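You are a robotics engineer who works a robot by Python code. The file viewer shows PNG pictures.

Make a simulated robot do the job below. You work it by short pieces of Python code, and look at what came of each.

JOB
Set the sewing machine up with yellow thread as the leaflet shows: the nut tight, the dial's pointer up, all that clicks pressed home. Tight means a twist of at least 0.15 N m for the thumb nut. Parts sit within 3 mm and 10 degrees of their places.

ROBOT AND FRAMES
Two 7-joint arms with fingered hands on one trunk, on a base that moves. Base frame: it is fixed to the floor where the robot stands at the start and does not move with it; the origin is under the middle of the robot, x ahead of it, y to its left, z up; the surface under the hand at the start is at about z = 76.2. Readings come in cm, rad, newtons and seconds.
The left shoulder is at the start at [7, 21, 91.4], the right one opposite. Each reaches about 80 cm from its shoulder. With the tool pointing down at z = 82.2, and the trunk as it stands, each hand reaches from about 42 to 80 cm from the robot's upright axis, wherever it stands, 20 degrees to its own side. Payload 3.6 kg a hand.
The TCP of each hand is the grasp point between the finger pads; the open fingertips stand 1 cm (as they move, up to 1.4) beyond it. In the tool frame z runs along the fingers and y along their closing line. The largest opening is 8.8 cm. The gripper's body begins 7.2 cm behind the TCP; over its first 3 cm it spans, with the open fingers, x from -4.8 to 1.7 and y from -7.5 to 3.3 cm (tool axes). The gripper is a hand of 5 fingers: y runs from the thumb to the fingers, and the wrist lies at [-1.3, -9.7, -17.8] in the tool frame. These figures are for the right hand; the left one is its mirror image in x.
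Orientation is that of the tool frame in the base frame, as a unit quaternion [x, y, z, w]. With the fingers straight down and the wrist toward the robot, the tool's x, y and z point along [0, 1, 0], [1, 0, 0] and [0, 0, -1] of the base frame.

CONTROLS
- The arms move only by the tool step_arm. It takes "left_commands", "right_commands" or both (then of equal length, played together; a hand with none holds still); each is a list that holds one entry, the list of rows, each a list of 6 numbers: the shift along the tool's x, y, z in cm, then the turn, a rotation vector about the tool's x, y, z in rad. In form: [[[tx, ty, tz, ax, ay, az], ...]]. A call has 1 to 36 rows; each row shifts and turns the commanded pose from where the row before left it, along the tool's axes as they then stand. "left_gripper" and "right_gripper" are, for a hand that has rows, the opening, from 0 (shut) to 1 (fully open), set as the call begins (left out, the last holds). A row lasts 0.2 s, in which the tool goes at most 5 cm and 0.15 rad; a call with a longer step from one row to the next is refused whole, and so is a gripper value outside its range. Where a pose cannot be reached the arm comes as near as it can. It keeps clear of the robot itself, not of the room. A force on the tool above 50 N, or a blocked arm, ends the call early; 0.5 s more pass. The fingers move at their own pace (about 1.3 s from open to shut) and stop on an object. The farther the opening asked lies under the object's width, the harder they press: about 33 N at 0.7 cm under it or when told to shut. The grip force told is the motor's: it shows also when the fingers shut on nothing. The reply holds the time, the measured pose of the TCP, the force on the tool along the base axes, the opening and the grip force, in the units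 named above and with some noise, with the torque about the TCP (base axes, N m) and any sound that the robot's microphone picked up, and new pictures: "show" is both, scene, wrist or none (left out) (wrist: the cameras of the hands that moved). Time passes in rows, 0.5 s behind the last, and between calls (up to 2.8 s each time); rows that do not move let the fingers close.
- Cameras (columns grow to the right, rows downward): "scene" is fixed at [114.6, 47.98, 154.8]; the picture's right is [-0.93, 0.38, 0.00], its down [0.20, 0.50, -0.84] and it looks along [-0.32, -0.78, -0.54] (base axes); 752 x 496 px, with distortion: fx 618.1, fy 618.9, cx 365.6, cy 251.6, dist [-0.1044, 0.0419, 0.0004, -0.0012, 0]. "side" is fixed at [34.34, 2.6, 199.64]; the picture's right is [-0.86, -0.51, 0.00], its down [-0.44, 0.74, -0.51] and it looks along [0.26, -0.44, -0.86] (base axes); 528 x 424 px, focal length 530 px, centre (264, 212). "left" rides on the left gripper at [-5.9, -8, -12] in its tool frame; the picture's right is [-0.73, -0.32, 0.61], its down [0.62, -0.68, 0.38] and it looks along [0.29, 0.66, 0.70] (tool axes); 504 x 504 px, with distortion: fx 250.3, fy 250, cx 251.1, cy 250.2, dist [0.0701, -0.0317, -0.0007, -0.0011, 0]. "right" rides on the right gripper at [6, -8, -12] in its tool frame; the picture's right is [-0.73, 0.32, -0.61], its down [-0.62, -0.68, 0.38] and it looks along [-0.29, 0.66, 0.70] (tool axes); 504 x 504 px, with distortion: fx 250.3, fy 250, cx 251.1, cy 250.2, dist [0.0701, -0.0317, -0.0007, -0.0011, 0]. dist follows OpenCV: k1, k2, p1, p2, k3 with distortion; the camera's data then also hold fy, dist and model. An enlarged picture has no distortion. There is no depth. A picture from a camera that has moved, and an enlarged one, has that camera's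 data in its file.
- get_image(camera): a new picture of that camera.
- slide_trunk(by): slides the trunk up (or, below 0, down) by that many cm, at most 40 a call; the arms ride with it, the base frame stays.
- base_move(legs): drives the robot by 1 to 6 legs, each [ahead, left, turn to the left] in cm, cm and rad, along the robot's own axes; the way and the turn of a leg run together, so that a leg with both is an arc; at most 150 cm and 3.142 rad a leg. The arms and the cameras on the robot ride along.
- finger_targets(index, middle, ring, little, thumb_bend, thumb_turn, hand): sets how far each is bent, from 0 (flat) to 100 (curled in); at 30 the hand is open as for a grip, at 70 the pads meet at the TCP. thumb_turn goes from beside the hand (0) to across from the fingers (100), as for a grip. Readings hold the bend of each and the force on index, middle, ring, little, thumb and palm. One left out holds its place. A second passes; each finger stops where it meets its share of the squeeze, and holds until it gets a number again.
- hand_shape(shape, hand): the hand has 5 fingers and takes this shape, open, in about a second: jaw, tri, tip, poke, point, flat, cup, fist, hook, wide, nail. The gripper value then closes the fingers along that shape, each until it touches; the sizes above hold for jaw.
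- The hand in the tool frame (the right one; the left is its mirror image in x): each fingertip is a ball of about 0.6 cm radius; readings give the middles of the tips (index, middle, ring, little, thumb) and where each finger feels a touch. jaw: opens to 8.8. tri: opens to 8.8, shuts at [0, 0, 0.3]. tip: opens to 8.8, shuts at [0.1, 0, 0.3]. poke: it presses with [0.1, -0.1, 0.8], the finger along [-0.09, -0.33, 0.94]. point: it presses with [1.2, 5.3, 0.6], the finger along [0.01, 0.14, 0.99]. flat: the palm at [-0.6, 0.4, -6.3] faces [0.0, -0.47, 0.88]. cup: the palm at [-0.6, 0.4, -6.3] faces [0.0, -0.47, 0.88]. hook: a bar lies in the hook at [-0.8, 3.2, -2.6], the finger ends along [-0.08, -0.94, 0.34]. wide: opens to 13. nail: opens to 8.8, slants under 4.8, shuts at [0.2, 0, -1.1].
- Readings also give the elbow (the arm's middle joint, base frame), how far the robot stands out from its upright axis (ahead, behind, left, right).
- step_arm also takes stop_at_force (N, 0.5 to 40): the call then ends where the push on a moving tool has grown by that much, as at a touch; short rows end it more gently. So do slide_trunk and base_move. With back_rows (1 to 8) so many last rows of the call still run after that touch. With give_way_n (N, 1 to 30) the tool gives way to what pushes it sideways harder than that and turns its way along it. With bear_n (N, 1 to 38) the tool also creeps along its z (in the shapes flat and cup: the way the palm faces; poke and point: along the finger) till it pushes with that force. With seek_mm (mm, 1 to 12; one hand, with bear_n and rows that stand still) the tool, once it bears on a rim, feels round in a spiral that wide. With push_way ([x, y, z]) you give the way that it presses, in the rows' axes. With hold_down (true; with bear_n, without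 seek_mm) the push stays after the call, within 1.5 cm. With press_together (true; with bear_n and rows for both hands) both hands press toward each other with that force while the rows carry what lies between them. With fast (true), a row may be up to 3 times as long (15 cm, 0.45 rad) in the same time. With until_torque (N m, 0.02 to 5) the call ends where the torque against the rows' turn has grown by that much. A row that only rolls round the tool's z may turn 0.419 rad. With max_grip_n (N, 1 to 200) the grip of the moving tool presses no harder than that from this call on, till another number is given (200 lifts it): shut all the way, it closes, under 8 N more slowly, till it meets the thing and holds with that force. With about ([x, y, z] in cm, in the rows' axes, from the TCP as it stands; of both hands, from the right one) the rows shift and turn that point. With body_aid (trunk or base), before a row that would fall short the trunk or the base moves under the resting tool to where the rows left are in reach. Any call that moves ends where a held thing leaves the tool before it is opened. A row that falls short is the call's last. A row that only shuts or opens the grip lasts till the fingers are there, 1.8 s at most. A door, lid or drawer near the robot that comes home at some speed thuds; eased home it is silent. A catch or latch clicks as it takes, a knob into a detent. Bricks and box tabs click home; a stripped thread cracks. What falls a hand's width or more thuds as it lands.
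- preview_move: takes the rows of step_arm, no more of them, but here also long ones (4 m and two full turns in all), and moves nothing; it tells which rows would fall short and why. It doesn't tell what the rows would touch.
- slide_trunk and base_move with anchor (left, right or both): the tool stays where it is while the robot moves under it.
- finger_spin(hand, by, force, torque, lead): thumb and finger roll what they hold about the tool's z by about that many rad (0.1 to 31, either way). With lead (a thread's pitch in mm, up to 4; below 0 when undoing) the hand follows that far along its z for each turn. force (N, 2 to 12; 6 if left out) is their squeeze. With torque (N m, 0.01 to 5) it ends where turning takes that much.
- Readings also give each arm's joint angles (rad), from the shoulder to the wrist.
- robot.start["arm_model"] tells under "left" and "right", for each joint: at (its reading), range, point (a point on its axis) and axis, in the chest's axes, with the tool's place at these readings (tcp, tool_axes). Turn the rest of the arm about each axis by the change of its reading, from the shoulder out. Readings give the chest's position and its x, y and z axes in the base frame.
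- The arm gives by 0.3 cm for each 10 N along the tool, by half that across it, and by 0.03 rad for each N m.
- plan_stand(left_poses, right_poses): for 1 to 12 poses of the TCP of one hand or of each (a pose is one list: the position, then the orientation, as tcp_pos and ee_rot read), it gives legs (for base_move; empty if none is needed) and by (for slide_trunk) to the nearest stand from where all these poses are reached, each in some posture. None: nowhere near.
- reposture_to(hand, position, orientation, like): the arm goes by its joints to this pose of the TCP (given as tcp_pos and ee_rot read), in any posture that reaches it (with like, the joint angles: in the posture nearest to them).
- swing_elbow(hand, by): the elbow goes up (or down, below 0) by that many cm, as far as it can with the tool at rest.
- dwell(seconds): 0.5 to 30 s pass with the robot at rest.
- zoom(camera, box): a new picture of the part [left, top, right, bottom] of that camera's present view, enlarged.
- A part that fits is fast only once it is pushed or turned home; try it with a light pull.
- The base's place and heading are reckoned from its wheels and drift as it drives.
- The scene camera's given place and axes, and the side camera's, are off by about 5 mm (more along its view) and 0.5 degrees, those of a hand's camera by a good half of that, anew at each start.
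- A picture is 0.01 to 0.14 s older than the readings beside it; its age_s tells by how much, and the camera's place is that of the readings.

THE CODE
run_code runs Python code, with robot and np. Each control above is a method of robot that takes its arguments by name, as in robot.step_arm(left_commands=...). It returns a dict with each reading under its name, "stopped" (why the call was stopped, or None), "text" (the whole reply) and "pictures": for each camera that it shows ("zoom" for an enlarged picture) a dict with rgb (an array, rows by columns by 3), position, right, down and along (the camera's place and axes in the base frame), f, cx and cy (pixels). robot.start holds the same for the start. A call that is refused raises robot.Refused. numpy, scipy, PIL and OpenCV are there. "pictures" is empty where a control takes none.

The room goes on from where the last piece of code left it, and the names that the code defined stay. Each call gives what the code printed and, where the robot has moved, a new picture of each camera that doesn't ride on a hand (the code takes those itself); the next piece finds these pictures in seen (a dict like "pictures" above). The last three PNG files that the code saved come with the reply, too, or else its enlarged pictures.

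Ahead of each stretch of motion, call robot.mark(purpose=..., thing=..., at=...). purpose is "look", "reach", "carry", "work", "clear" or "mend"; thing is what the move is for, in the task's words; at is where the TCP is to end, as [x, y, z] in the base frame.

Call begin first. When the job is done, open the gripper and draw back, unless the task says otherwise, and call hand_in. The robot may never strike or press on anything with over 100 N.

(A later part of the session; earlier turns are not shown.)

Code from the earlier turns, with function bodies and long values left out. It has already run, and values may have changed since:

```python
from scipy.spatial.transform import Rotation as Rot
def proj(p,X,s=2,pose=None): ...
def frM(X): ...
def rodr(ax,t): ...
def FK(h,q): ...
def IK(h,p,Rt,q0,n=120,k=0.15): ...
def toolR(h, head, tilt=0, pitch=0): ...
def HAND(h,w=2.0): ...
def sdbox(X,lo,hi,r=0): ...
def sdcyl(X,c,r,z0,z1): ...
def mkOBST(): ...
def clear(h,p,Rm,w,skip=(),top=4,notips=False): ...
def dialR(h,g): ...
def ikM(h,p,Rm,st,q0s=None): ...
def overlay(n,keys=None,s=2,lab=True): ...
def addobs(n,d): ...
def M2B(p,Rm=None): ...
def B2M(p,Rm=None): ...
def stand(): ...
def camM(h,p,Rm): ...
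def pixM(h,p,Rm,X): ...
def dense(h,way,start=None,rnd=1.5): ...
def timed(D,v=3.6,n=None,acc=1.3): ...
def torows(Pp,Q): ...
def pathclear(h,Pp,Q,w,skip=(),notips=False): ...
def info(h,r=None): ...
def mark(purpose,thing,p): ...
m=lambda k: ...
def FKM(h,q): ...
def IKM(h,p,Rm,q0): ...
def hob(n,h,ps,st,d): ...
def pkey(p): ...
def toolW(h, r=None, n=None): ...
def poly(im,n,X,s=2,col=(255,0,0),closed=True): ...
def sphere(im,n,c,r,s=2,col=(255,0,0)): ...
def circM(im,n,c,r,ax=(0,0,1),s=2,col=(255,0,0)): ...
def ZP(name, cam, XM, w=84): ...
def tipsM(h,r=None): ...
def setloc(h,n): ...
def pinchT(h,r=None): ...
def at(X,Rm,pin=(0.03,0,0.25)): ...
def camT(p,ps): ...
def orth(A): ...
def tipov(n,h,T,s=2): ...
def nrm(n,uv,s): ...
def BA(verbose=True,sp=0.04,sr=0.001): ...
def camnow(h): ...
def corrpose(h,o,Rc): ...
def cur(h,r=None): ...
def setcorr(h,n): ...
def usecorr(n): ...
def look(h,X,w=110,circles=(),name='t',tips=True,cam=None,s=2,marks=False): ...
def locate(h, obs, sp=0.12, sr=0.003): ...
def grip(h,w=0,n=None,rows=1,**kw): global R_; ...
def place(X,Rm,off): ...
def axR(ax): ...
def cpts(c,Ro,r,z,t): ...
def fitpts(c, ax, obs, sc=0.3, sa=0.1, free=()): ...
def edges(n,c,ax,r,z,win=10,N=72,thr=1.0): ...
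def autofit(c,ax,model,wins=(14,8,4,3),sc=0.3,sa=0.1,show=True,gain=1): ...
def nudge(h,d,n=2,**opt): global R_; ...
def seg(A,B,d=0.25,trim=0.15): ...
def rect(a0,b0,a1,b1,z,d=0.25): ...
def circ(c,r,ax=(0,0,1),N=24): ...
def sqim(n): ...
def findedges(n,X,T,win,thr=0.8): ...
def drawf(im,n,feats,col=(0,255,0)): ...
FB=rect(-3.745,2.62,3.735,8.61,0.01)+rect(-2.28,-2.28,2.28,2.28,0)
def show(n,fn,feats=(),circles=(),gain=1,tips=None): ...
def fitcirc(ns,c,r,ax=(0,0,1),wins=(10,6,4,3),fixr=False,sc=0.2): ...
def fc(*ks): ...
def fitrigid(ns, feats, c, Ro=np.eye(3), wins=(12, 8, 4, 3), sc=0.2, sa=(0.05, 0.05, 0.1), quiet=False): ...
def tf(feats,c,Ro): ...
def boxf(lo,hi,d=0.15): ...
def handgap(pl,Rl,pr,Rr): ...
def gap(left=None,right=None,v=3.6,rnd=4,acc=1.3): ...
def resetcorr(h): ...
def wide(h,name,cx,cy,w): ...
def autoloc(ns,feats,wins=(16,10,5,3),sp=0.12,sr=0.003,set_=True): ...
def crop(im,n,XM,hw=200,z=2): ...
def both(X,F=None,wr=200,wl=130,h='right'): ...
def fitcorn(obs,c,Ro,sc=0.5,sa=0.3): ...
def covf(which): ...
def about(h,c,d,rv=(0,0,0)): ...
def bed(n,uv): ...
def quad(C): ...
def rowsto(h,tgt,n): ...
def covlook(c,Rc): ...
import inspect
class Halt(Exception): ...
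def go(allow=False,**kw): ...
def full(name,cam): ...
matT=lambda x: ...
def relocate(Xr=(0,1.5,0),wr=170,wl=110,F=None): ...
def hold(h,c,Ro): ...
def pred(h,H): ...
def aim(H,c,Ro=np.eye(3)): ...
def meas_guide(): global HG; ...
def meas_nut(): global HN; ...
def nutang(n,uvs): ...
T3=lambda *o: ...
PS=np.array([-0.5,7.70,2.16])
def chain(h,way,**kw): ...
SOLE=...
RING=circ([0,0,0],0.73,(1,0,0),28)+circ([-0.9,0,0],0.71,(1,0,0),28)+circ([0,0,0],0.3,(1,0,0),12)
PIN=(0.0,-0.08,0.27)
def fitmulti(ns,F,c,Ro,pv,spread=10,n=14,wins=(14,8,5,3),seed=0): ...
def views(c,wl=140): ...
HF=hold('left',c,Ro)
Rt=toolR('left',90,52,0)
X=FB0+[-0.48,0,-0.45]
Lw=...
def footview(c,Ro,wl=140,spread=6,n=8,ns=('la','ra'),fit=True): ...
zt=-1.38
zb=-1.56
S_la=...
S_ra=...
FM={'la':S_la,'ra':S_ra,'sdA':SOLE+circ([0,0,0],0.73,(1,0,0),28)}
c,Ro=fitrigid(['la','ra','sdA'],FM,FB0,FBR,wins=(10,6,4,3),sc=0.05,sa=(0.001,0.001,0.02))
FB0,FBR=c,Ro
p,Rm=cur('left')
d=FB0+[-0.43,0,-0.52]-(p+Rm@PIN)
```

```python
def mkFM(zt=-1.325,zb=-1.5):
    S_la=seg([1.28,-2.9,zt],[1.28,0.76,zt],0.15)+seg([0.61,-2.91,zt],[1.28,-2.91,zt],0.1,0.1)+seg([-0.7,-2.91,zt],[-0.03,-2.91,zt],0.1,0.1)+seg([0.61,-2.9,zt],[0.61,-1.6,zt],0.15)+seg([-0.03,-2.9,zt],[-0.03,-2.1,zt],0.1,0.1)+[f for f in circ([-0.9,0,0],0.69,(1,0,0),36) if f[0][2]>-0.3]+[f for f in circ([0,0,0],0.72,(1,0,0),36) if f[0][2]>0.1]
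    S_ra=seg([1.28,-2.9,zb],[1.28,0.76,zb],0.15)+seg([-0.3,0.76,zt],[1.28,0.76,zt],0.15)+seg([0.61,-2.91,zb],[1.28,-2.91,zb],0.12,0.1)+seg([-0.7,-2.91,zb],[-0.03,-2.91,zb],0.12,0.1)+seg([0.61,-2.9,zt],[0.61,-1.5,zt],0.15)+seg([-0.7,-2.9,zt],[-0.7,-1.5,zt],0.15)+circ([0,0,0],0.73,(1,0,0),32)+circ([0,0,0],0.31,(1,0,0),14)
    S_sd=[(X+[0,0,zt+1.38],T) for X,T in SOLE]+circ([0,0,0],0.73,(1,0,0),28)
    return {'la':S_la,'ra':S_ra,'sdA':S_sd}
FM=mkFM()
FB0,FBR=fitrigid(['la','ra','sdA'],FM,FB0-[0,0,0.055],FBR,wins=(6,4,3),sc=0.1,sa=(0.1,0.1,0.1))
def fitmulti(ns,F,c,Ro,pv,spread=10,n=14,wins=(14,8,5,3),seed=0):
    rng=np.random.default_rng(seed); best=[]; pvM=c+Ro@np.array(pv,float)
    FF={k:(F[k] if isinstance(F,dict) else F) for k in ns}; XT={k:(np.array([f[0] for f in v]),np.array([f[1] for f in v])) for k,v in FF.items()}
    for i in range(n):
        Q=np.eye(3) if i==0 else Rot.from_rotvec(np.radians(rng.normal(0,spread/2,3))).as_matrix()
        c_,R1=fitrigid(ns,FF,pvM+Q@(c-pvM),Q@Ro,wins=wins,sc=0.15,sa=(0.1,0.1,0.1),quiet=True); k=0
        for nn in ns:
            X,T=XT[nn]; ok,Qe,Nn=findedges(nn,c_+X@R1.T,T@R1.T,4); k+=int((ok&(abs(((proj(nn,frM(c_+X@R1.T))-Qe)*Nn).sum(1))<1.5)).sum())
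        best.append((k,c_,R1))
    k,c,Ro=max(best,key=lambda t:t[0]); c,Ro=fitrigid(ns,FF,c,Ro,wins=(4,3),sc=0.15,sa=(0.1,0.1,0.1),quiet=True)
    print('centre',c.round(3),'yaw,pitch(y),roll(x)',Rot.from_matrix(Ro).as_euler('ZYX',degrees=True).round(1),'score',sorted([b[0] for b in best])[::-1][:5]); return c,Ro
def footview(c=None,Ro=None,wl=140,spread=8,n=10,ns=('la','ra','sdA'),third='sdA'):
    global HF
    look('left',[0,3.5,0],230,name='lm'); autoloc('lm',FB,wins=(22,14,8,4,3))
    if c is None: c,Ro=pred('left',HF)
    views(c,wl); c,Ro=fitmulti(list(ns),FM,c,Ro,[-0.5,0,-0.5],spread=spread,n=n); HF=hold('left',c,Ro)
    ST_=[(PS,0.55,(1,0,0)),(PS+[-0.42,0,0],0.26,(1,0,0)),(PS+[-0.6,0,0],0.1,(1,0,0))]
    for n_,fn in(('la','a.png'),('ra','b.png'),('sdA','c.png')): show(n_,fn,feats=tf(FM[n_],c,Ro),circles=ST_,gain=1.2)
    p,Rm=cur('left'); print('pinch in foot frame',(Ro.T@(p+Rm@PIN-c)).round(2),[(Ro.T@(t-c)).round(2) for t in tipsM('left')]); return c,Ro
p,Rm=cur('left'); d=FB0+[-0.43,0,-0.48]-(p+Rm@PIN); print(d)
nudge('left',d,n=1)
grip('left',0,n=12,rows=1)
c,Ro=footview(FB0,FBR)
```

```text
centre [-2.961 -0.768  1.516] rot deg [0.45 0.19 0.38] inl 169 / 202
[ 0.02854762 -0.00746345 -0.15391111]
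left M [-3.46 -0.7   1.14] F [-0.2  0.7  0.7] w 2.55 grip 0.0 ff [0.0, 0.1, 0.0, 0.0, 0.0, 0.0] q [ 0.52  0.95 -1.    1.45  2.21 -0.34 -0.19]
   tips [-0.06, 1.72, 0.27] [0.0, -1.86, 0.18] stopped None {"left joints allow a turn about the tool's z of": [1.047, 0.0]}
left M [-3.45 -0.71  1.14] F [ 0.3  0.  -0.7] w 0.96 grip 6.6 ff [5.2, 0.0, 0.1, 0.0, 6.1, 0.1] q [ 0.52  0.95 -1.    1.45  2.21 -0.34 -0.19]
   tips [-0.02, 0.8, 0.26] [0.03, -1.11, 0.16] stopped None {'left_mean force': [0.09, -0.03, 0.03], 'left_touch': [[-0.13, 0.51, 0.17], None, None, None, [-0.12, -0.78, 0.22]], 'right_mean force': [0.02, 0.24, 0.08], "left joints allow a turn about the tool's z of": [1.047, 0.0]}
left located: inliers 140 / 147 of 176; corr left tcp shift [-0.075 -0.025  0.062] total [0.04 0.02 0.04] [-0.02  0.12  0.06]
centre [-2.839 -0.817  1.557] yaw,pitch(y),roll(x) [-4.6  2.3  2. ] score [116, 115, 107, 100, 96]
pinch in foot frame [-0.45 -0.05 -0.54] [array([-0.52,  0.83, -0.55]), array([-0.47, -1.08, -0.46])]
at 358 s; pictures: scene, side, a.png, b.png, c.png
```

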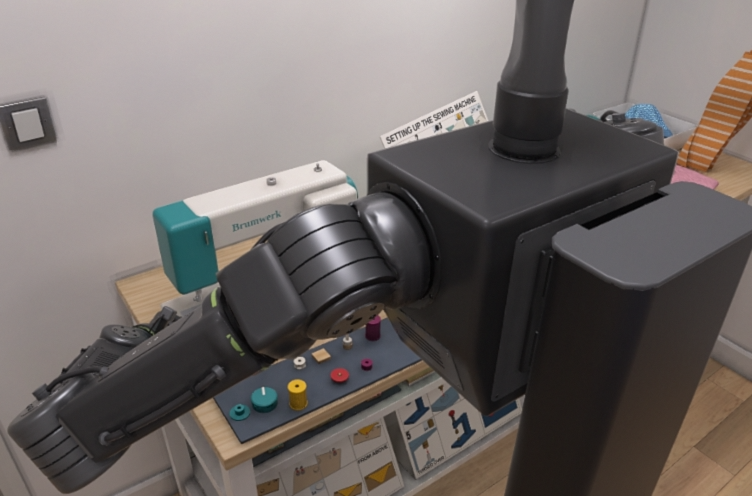

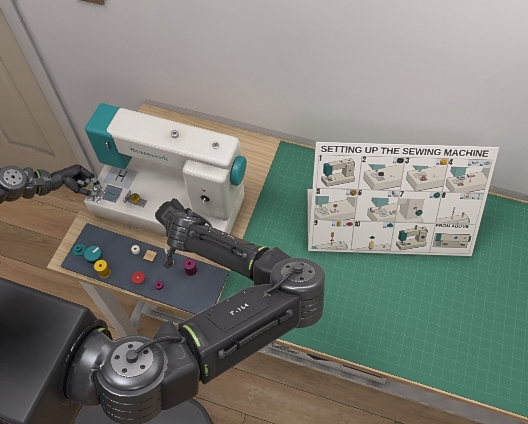

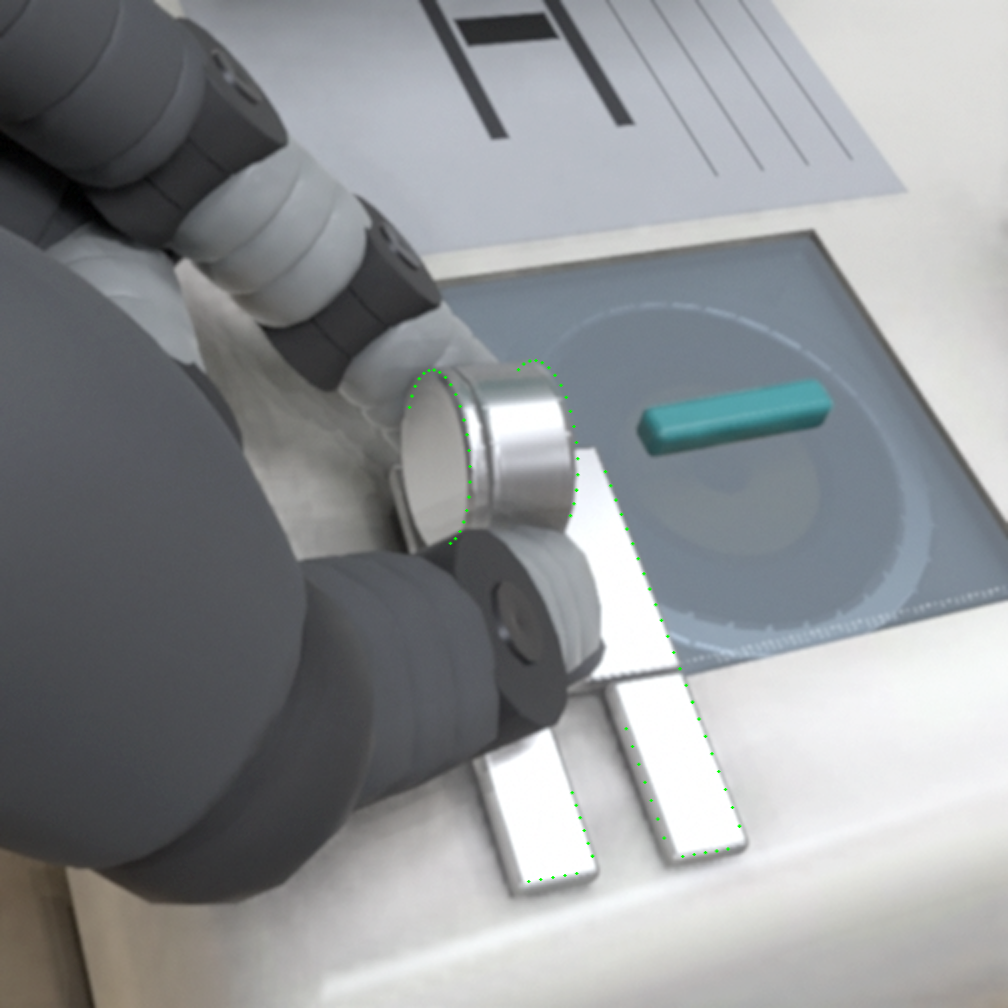

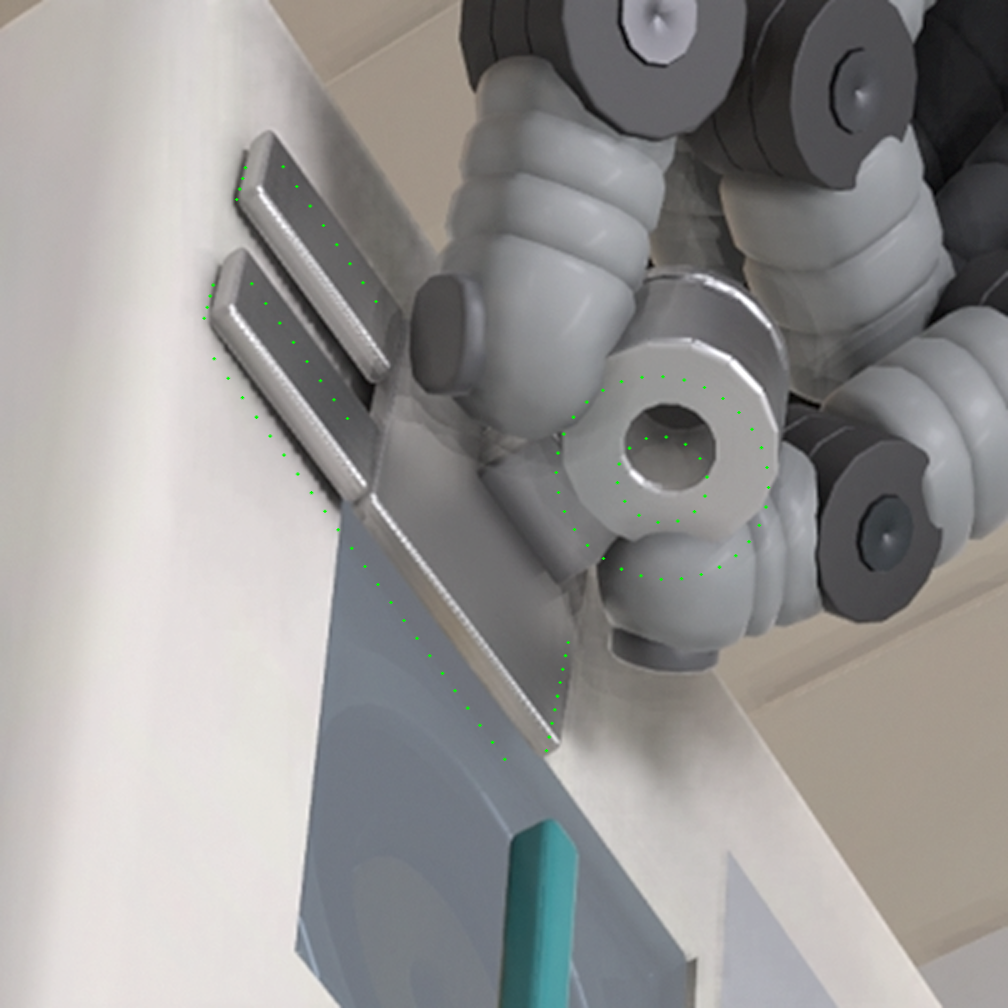

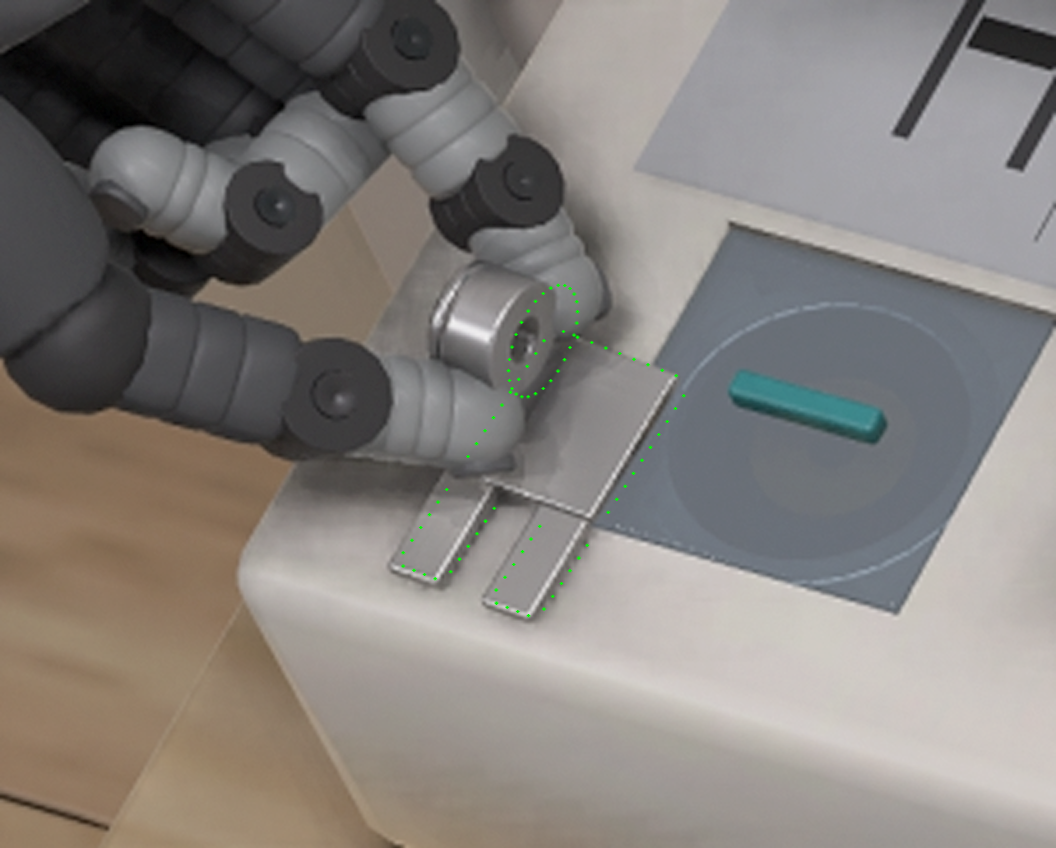

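```python
zt=-1.325
obs=[('ra',(0,0,0),(670,447)),('sdA',(0,0,0),(524,345)),('sdA',(1.28,0.76,zt),(675,376)),('sdA',(1.28,-2.91,zt),(531,615)),('sdA',(-0.7,-2.91,zt),(391,565)),('ra',(1.28,0.76,zt),(559,742)),('ra',(1.28,-2.91,zt),(228,304)),('ra',(-0.7,-2.91,zt),(272,131))]
c,Ro=fitcorn(obs,FB0,FBR)
c,Ro=fitrigid(['ra','sdA'],FM,c,Ro,wins=(6,4,3),sc=0.1,sa=(0.1,0.1,0.1))
show('la','a.png',feats=tf(FM['la'],c,Ro)+FB); show('lm','b.png',feats=FB); show('ra','c.png',feats=tf(FM['ra'],c,Ro)+FB,tips='left')
```

```text
centre [-2.978 -0.909  1.68 ] rot [ 3.2  0.5 -3.7] res [ 0.9  0.   2.3 -6.9  3.5 -1.6 -1.6  2.7 -2.7  0.9  1.3  2.6  0.4  0.9
 -4.9 -4.2]
centre [-2.981 -0.928  1.687] rot deg [ 3.41  1.08 -3.52] inl 116 / 137
at 358 s; pictures: a.png, b.png, c.png
```

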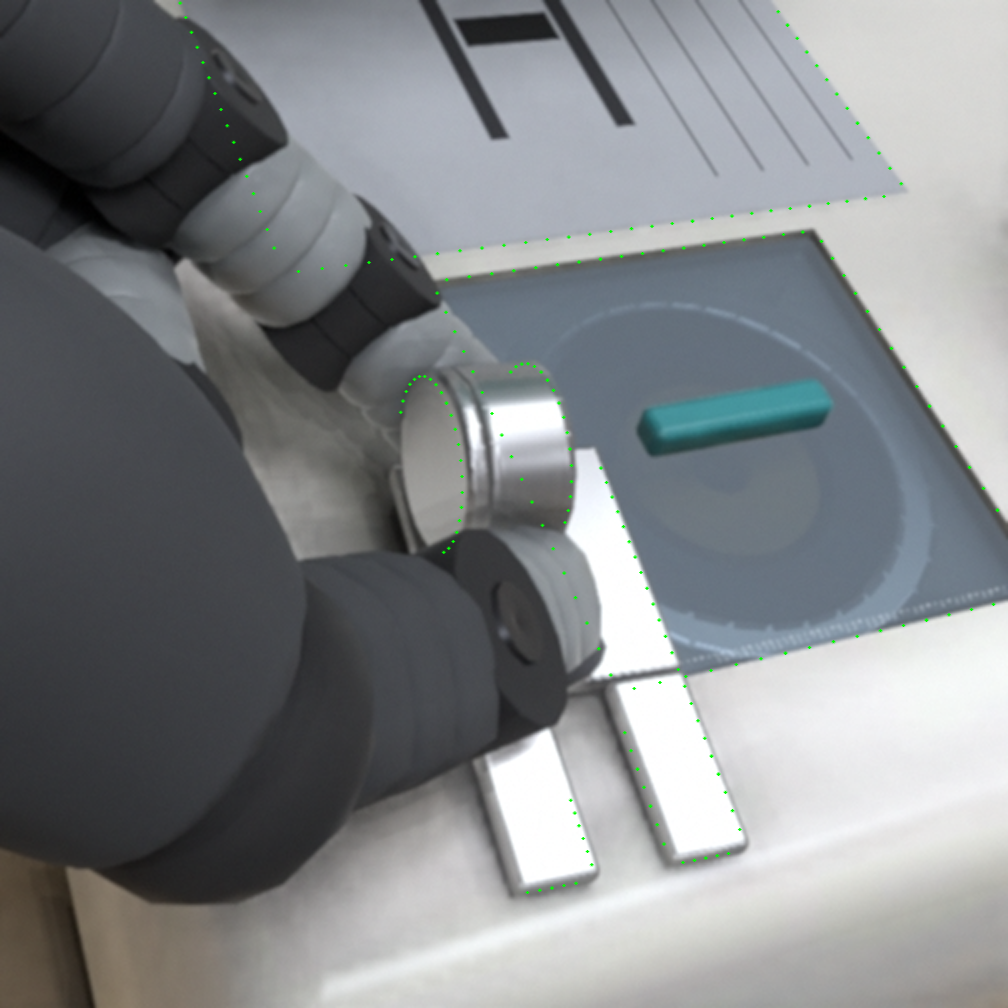

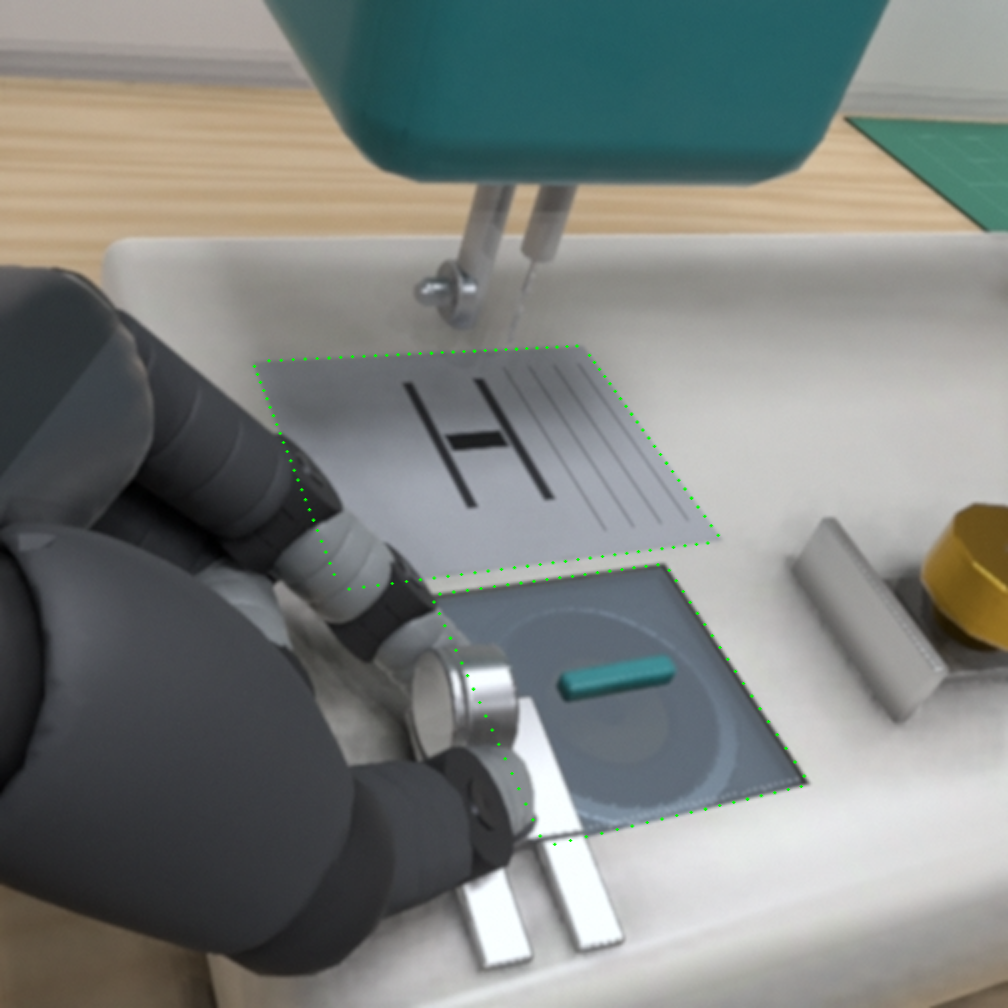

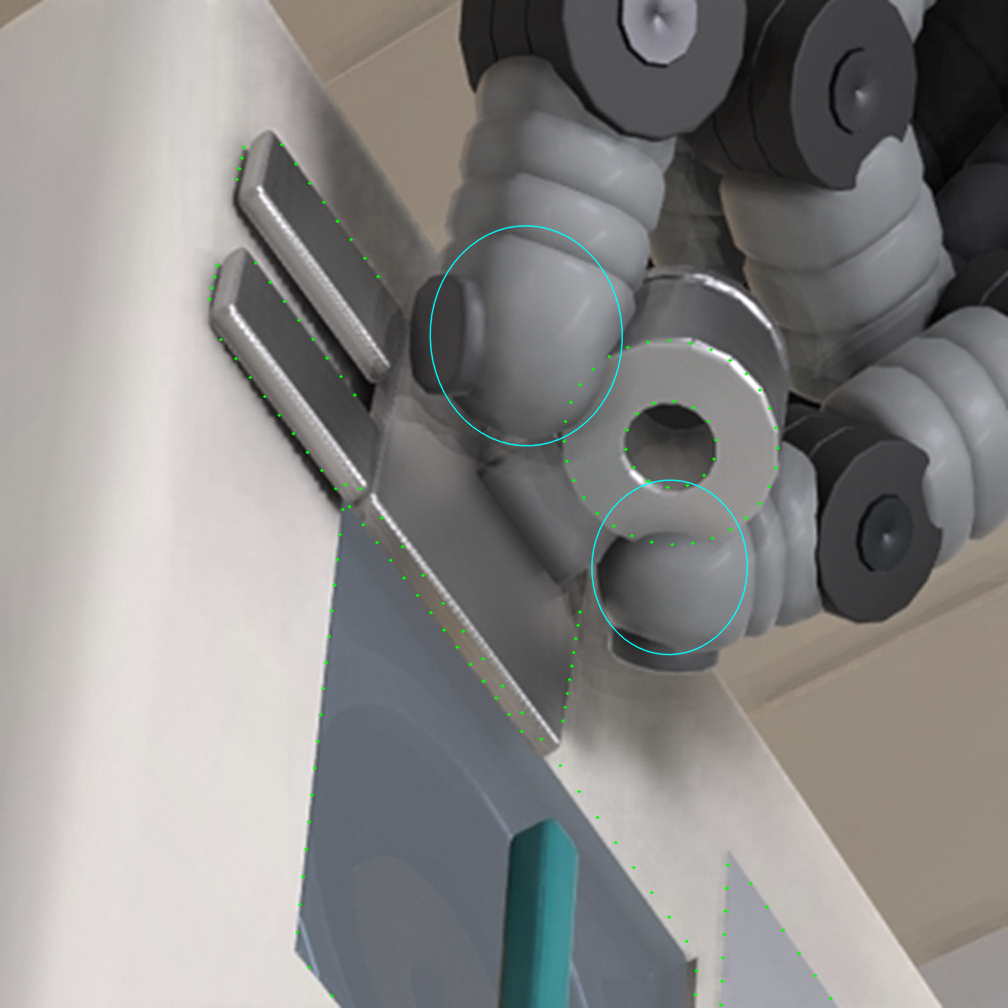

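```python
HF=hold('left',c,Ro)
src=inspect.getsource(fitmulti).replace("pvM+Q@(c-pvM),Q@Ro,wins","pvM+Q@(c-pvM)+(rng.normal(0,0.09,3) if i else 0),Q@Ro,wins"); exec(src)
Ro_t=Rot.from_rotvec(Rot.from_matrix(Ro).as_rotvec()*0.3).as_matrix()
t1=aim(HF,[-2.9,-0.7,2.2],Ro); t2=aim(HF,[-2.2,7.3,2.16],Ro_t); t3=aim(HF,[-1.65,7.7,2.16],Ro_t)
go(left=[t1,t2,t3],dry=True,rnd=0.6)
mark('carry','presser foot',aim(HF,PS)[0])
go(left=[t1,t2,t3],rnd=0.6,v=1.6,acc=0.4,pad=1,opt=dict(stop_at_force=4))
c,Ro=footview(n=20)
```

```text
left 6 rows [(0.43, 'bed', 'tdist', 0), (0.99, 'pflange', 'tdist', 18), (1.29, 'pbar', 'tdist', 18)]
every row is in reach
left fingertips at the last pose, as now bent (base frame): [[110.6, -48.7, 84.6], [114.4, -46.6, 86.9], [115.5, -46.0, 86.1], [116.5, -45.6, 85.7], [110.2, -46.9, 84.6]]
left M [-2.23  7.73  1.74] F [0.2 0.1 0.4] w 0.72 grip 5.4 ff [4.6, 0.0, 0.0, 0.0, 5.6, 0.0] q [ 0.74  0.72 -1.04  1.07  2.14 -0.48 -0.11]
   tips [-0.02, 0.8, 0.26] [-0.08, -1.14, 0.25] stopped None {'left_touch': [[-0.19, 0.51, 0.22], None, None, None, [-0.17, -0.79, 0.24]], "left joints allow a turn about the tool's z of": [0.524, -1.745]}
left located: inliers 104 / 110 of 176; corr left tcp shift [-0.016  0.092 -0.142] total [ 0.02  0.11 -0.11] [ 0.01  0.19 -0.03]
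centre [-1.761  7.727  1.995] yaw,pitch(y),roll(x) [-0.2  0.6 -2.7] score [83, 81, 80, 78, 74]
pinch in foot frame [-0.27  0.05 -0.56] [array([-0.3 ,  0.93, -0.53]), array([-0.18, -1.01, -0.49])]
at 362 s; pictures: scene, side, a.png, b.png, c.png
```

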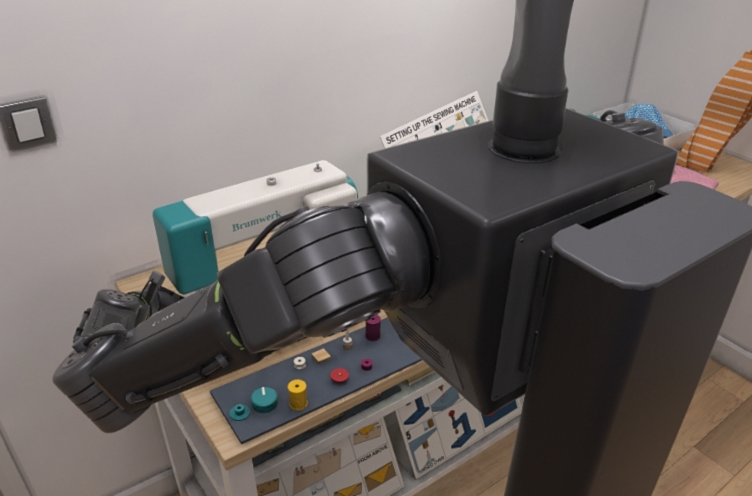

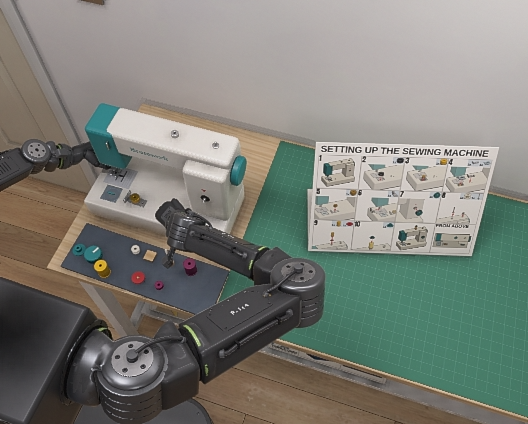

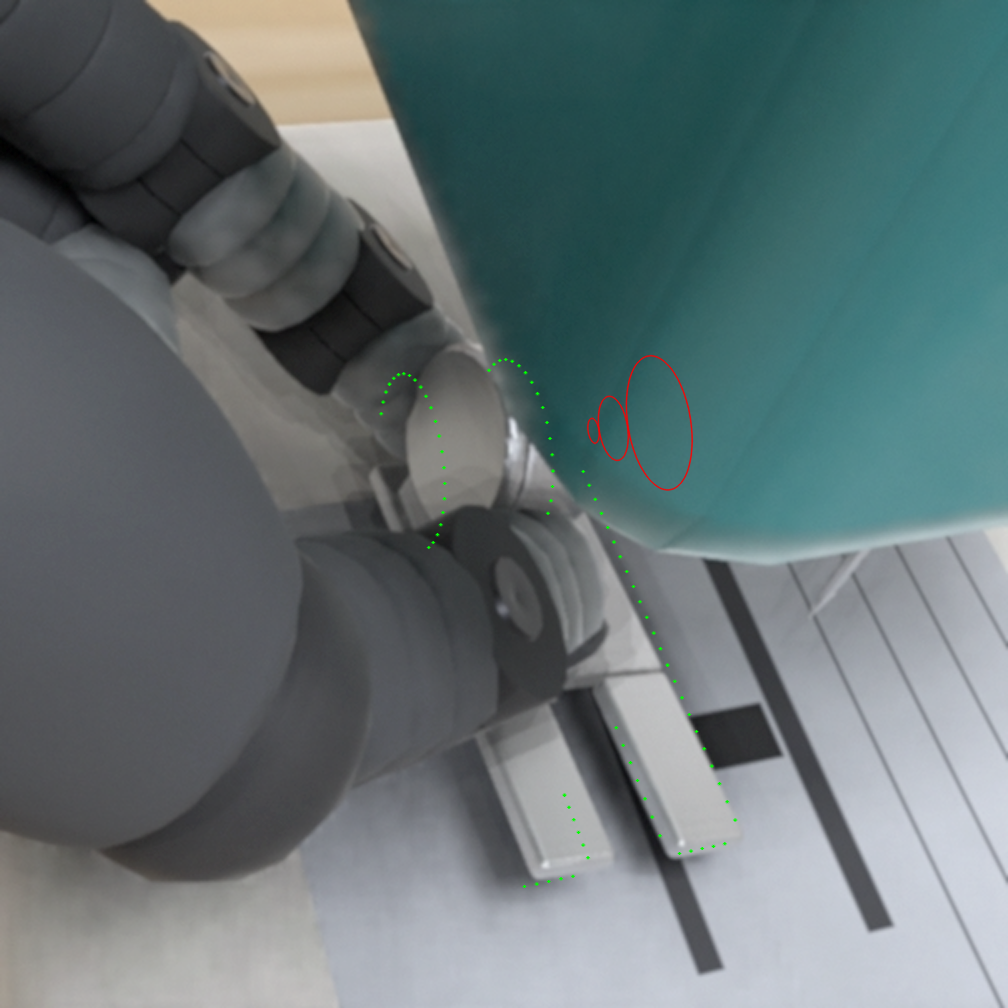

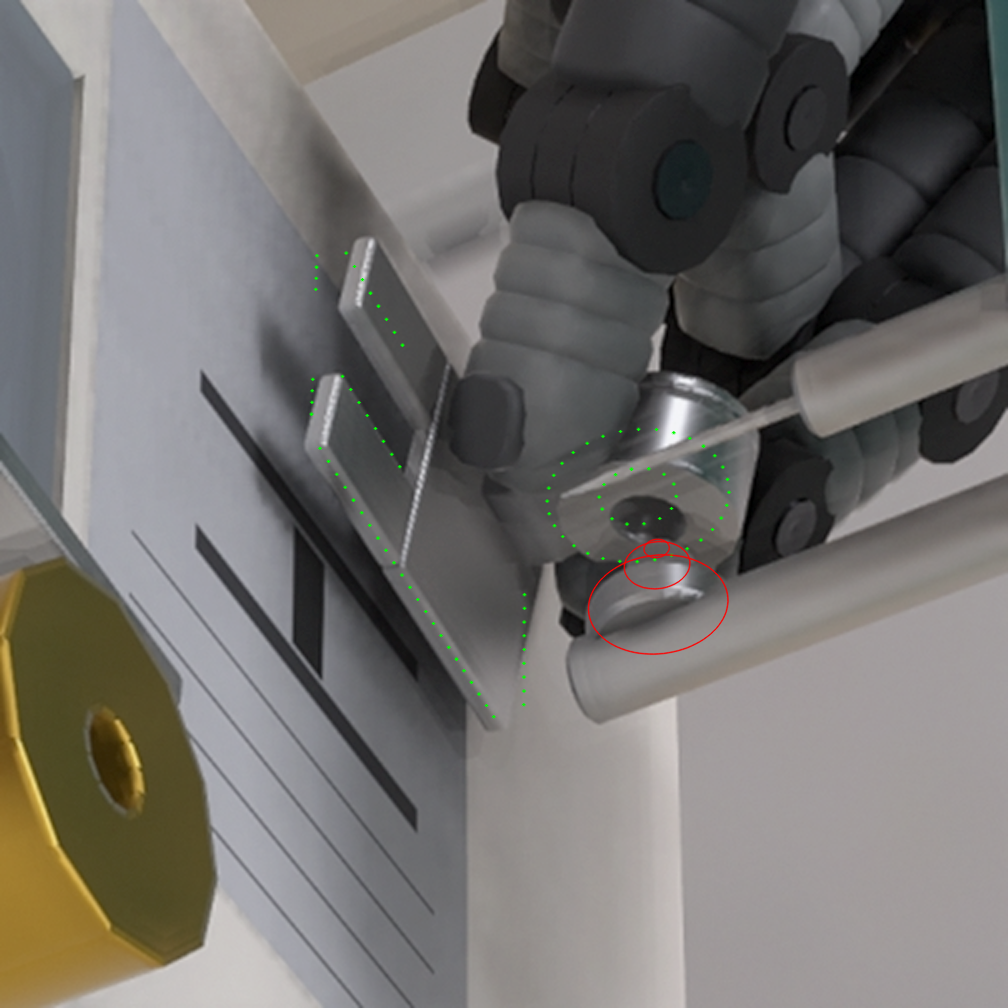

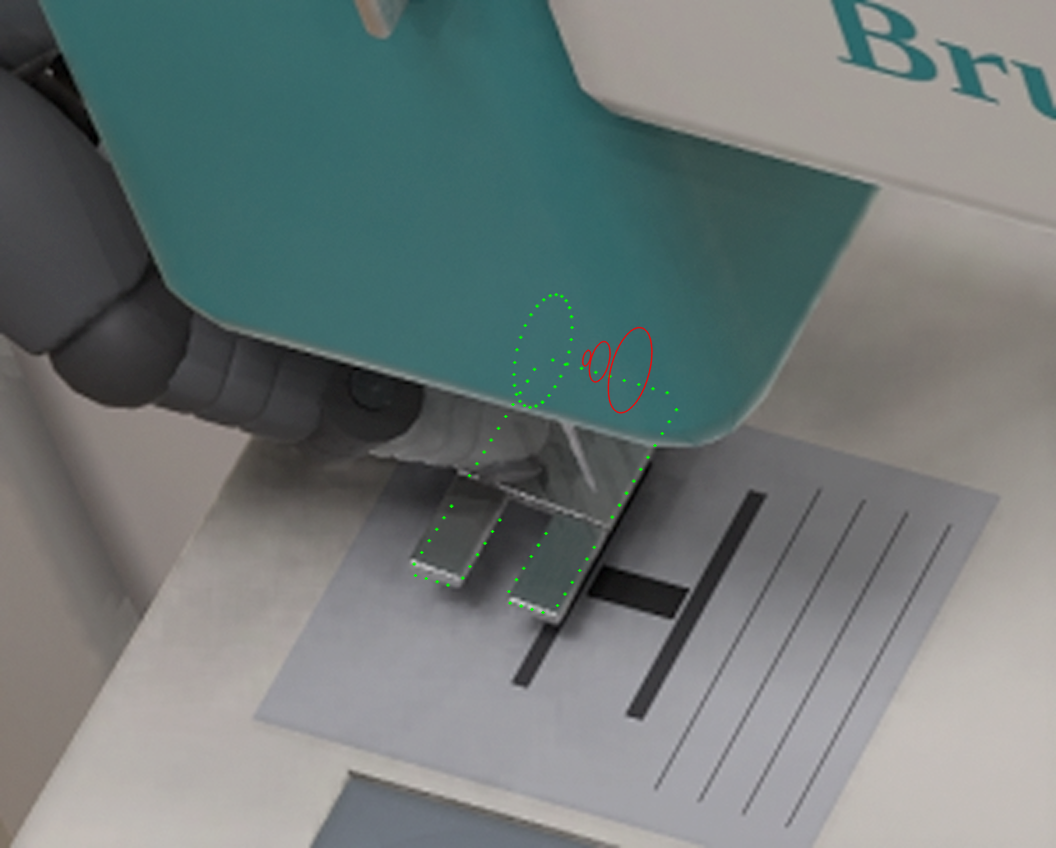

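```python
obs=[('ra',(0,0,0),(648,518)),('ra',(-0.7,-2.91,zt),(374,238)),('ra',(-0.03,-2.91,zt),(358,305)),('ra',(0.61,-2.91,zt),(340,375)),('ra',(1.28,-2.91,zt),(322,447)),('ra',(1.28,0.76,zt),(511,720)),
('sdA',(-0.7,-2.91,zt),(413,562)),('sdA',(1.28,-2.91,zt),(558,614)),('la',(-0.7,-2.91,zt),(542,866)),('la',(-0.03,-2.91,zt),(612,856)),('la',(0.61,-2.91,zt),(680,846)),('la',(1.28,-2.91,zt),(742,832)),('la',(-0.9,0,0),(456,440))]
c,Ro=fitcorn(obs,c,Ro)
FM['la']=[f for f in FM['la'] if not (abs(f[0][0])<0.01) and not (f[0][0]>1.2 and f[0][1]>-0.6)]
FM['sdA']=[f for f in mkFM()['sdA'] if f[0][1]<-1.45]
FM['ra']=[f for f in mkFM()['ra']]
c,Ro=fitrigid(['la','ra','sdA'],FM,c,Ro,wins=(6,4,3),sc=0.1,sa=(0.1,0.1,0.1)); print(Rot.from_matrix(Ro).as_euler('ZYX',degrees=True))
ST_=[(PS,0.55,(1,0,0)),(PS+[-0.42,0,0],0.26,(1,0,0)),(PS+[-0.6,0,0],0.1,(1,0,0))]
for n_,fn in(('la','a.png'),('ra','b.png')): show(n_,fn,feats=tf(FM[n_],c,Ro),circles=ST_,gain=1.2,tips='left')
p,Rm=cur('left'); print('pinch in foot frame',(Ro.T@(p+Rm@PIN-c)).round(2),[(Ro.T@(t-c)).round(2) for t in tipsM('left')])
HF=hold('left',c,Ro)
for X in(PS+[-1.0,0,0],PS):
    tg=aim(HF,X); print(tg[0].round(2),clear('left',*tg,0.8,skip=('pflange','pbar'),notips=True))
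```

```text
centre [-1.517  7.77   2.1  ] rot [-3.6 14.   3.1] res [ 4.  -0.6 -0.  -4.4 -1.6  0.2 -0.5 -0.7 -0.5  0.4 -1.4  4.  -1.4  0.9
  5.   4.1  0.8  2.4  1.9 -0.1 -1.6 -1.3  0.7  1.4 -4.5 -5.6]
centre [-1.492  7.777  2.071] rot deg [-4.33 12.91  2.25] inl 121 / 140
[ 1.7941613  12.9805118  -4.14199317]
pinch in foot frame [-0.38  0.04 -0.74] [array([-0.39,  0.92, -0.69]), array([-0.37, -1.02, -0.69])]
[-2.13  7.82  1.54] [(-0.07, 'bed', 'rmid'), (2.42, 'needle', 'tprox'), (2.54, 'head', 'iprox'), (2.85, 'nbar', 'tprox')]
[-1.13  7.82  1.54] [(-0.66, 'bed', 'lmid'), (1.43, 'needle', 'tprox'), (2.05, 'head', 'iprox'), (2.09, 'nbar', 'tprox')]
at 362 s; pictures: a.png, b.png
```

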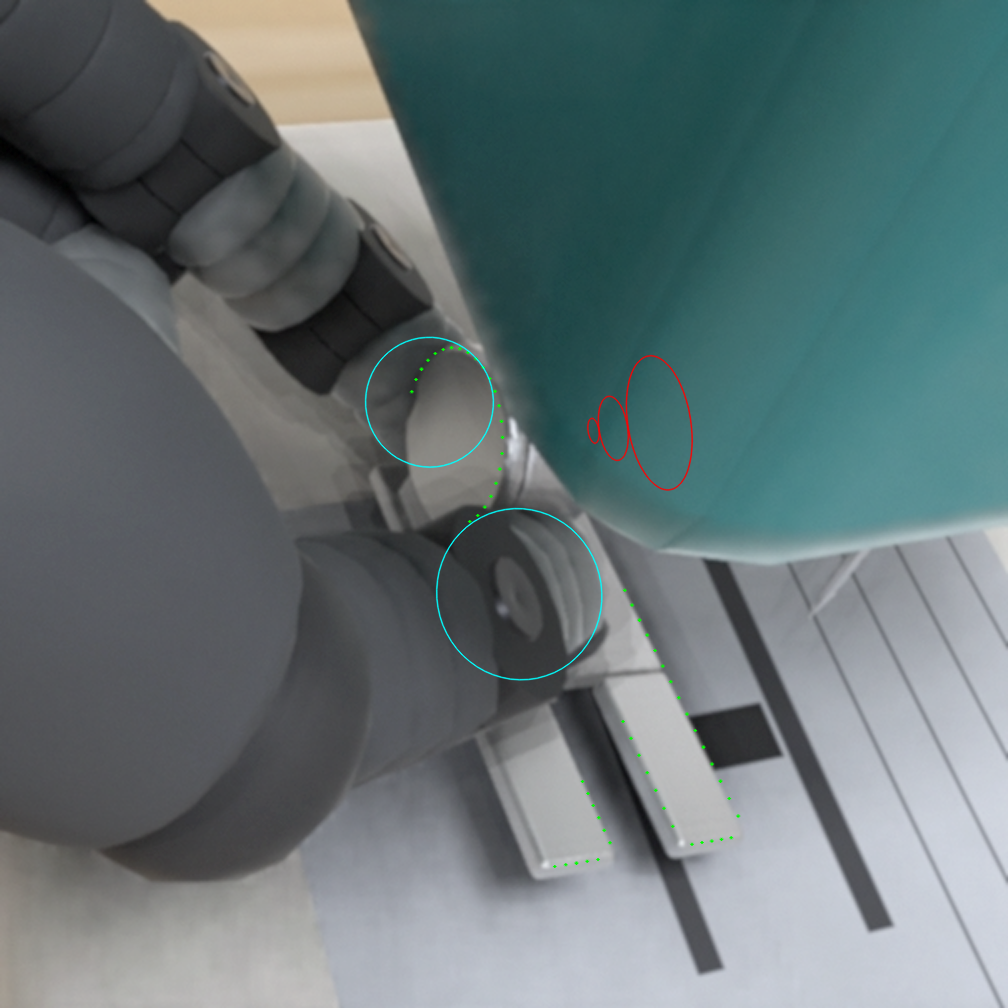

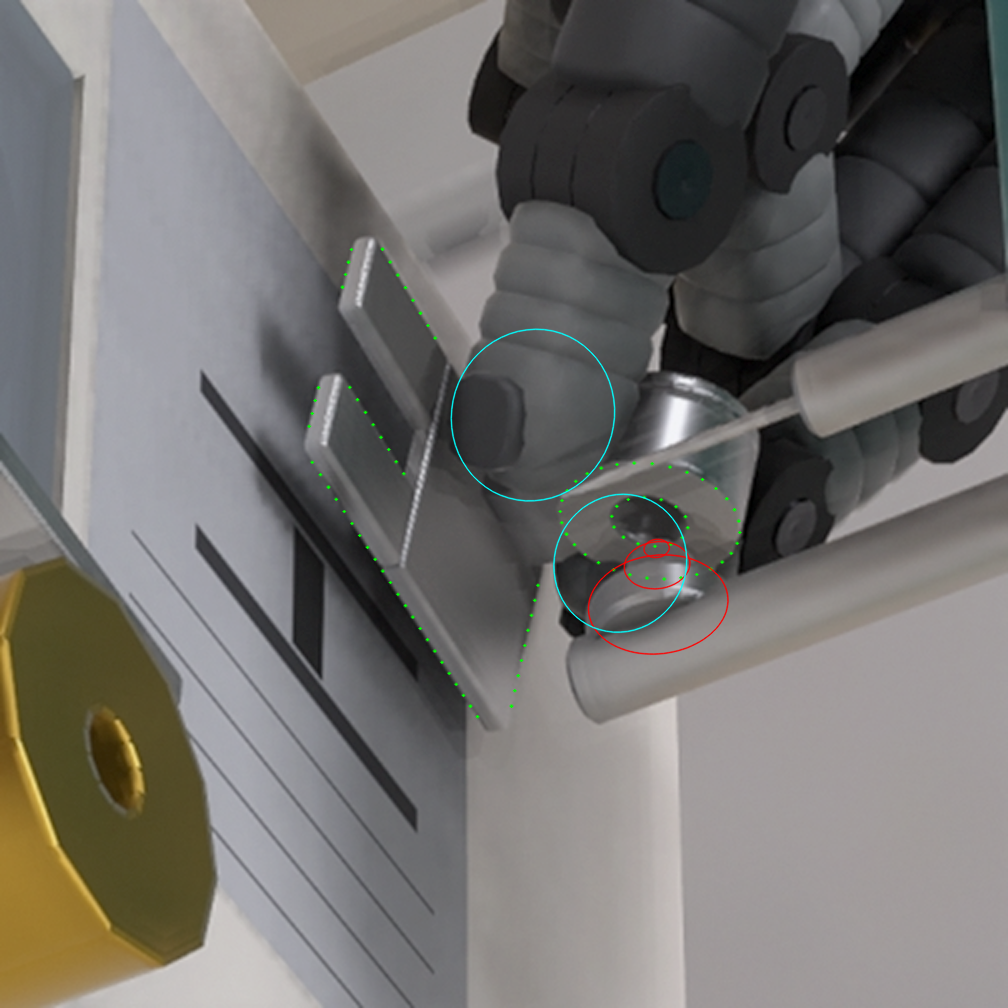

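```python
p,Rm=cur('left'); piv=p+Rm@PIN
t1=about('left',piv,np.array([0.15,-0.05,0.03]),(3,-2,-1.5)); t2=(t1[0]+[0.6,0,0],t1[1])
print(clear('left',*t2,0.8,skip=('pflange','pbar'),notips=True),clear('left',t2[0]+[0.45,0,0],t2[1],0.8,skip=('pflange','pbar'),notips=True))
mark('work','presser foot',t2[0]+[0.4,0,0])
r2=(t1[1].T@(t2[0]-t1[0])/5).tolist()+[0,0,0]
R_=robot.step_arm(left_commands=[rowsto('left',t1,3)+[r2]*5+[[0.]*6]],stop_at_force=4.0); info('left')
def footview(c=None,Ro=None,wl=140,spread=10,n=20,ns=('la','ra','sdA')):
    global HF
    look('left',[0,2.5,0],250,name='lm'); autoloc('lm',FB,wins=(22,14,8,4,3))
    if c is None: c,Ro=pred('left',HF)
    views(c,wl); c,Ro=fitmulti(list(ns),FM,c,Ro,[-0.4,0,-0.7],spread=spread,n=n); HF=hold('left',c,Ro)
    for n_,fn in(('la','a.png'),('ra','b.png')): show(n_,fn,feats=tf(FM[n_],c,Ro),circles=ST_[:1],gain=1.2)
    p,Rm=cur('left'); print('pinch in foot frame',(Ro.T@(p+Rm@PIN-c)).round(2),[(Ro.T@(t-c)).round(2) for t in tipsM('left')]); return c,Ro
c,Ro=footview()
```

```text
[(0.48, 'bed', 'lmid'), (1.38, 'head', 'iprox'), (1.63, 'needle', 'tprox'), (2.02, 'nbar', 'tprox')] [(0.29, 'bed', 'lmid'), (1.03, 'head', 'thenar'), (1.18, 'needle', 'tprox'), (1.68, 'nbar', 'tprox')]
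left M [-1.52  7.85  1.57] F [-1.7  0.6  0. ] w 0.72 grip 5.3 ff [4.8, 0.0, 0.1, 0.0, 7.3, 0.0] q [ 0.7   0.69 -0.98  1.04  2.24 -0.5  -0.26]
   tips [-0.02, 0.8, 0.26] [-0.04, -0.96, 0.16] stopped None {'left_touch': [[-0.12, 0.51, 0.33], None, None, None, [0.04, -0.82, 0.25]], "left joints allow a turn about the tool's z of": [0.524, -1.745]}
left located: inliers 97 / 115 of 176; corr left tcp shift [ 0.005 -0.018  0.081] total [ 0.03  0.09 -0.03] [-0.04  0.18  0.06]
centre [-0.811  7.77   2.164] yaw,pitch(y),roll(x) [-1.9  7.2  1. ] score [96, 78, 76, 73, 73]
pinch in foot frame [-0.4  -0.04 -0.72] [array([-0.44,  0.84, -0.72]), array([-0.43, -0.92, -0.62])]
at 364 s; pictures: scene, side, a.png, b.png
```

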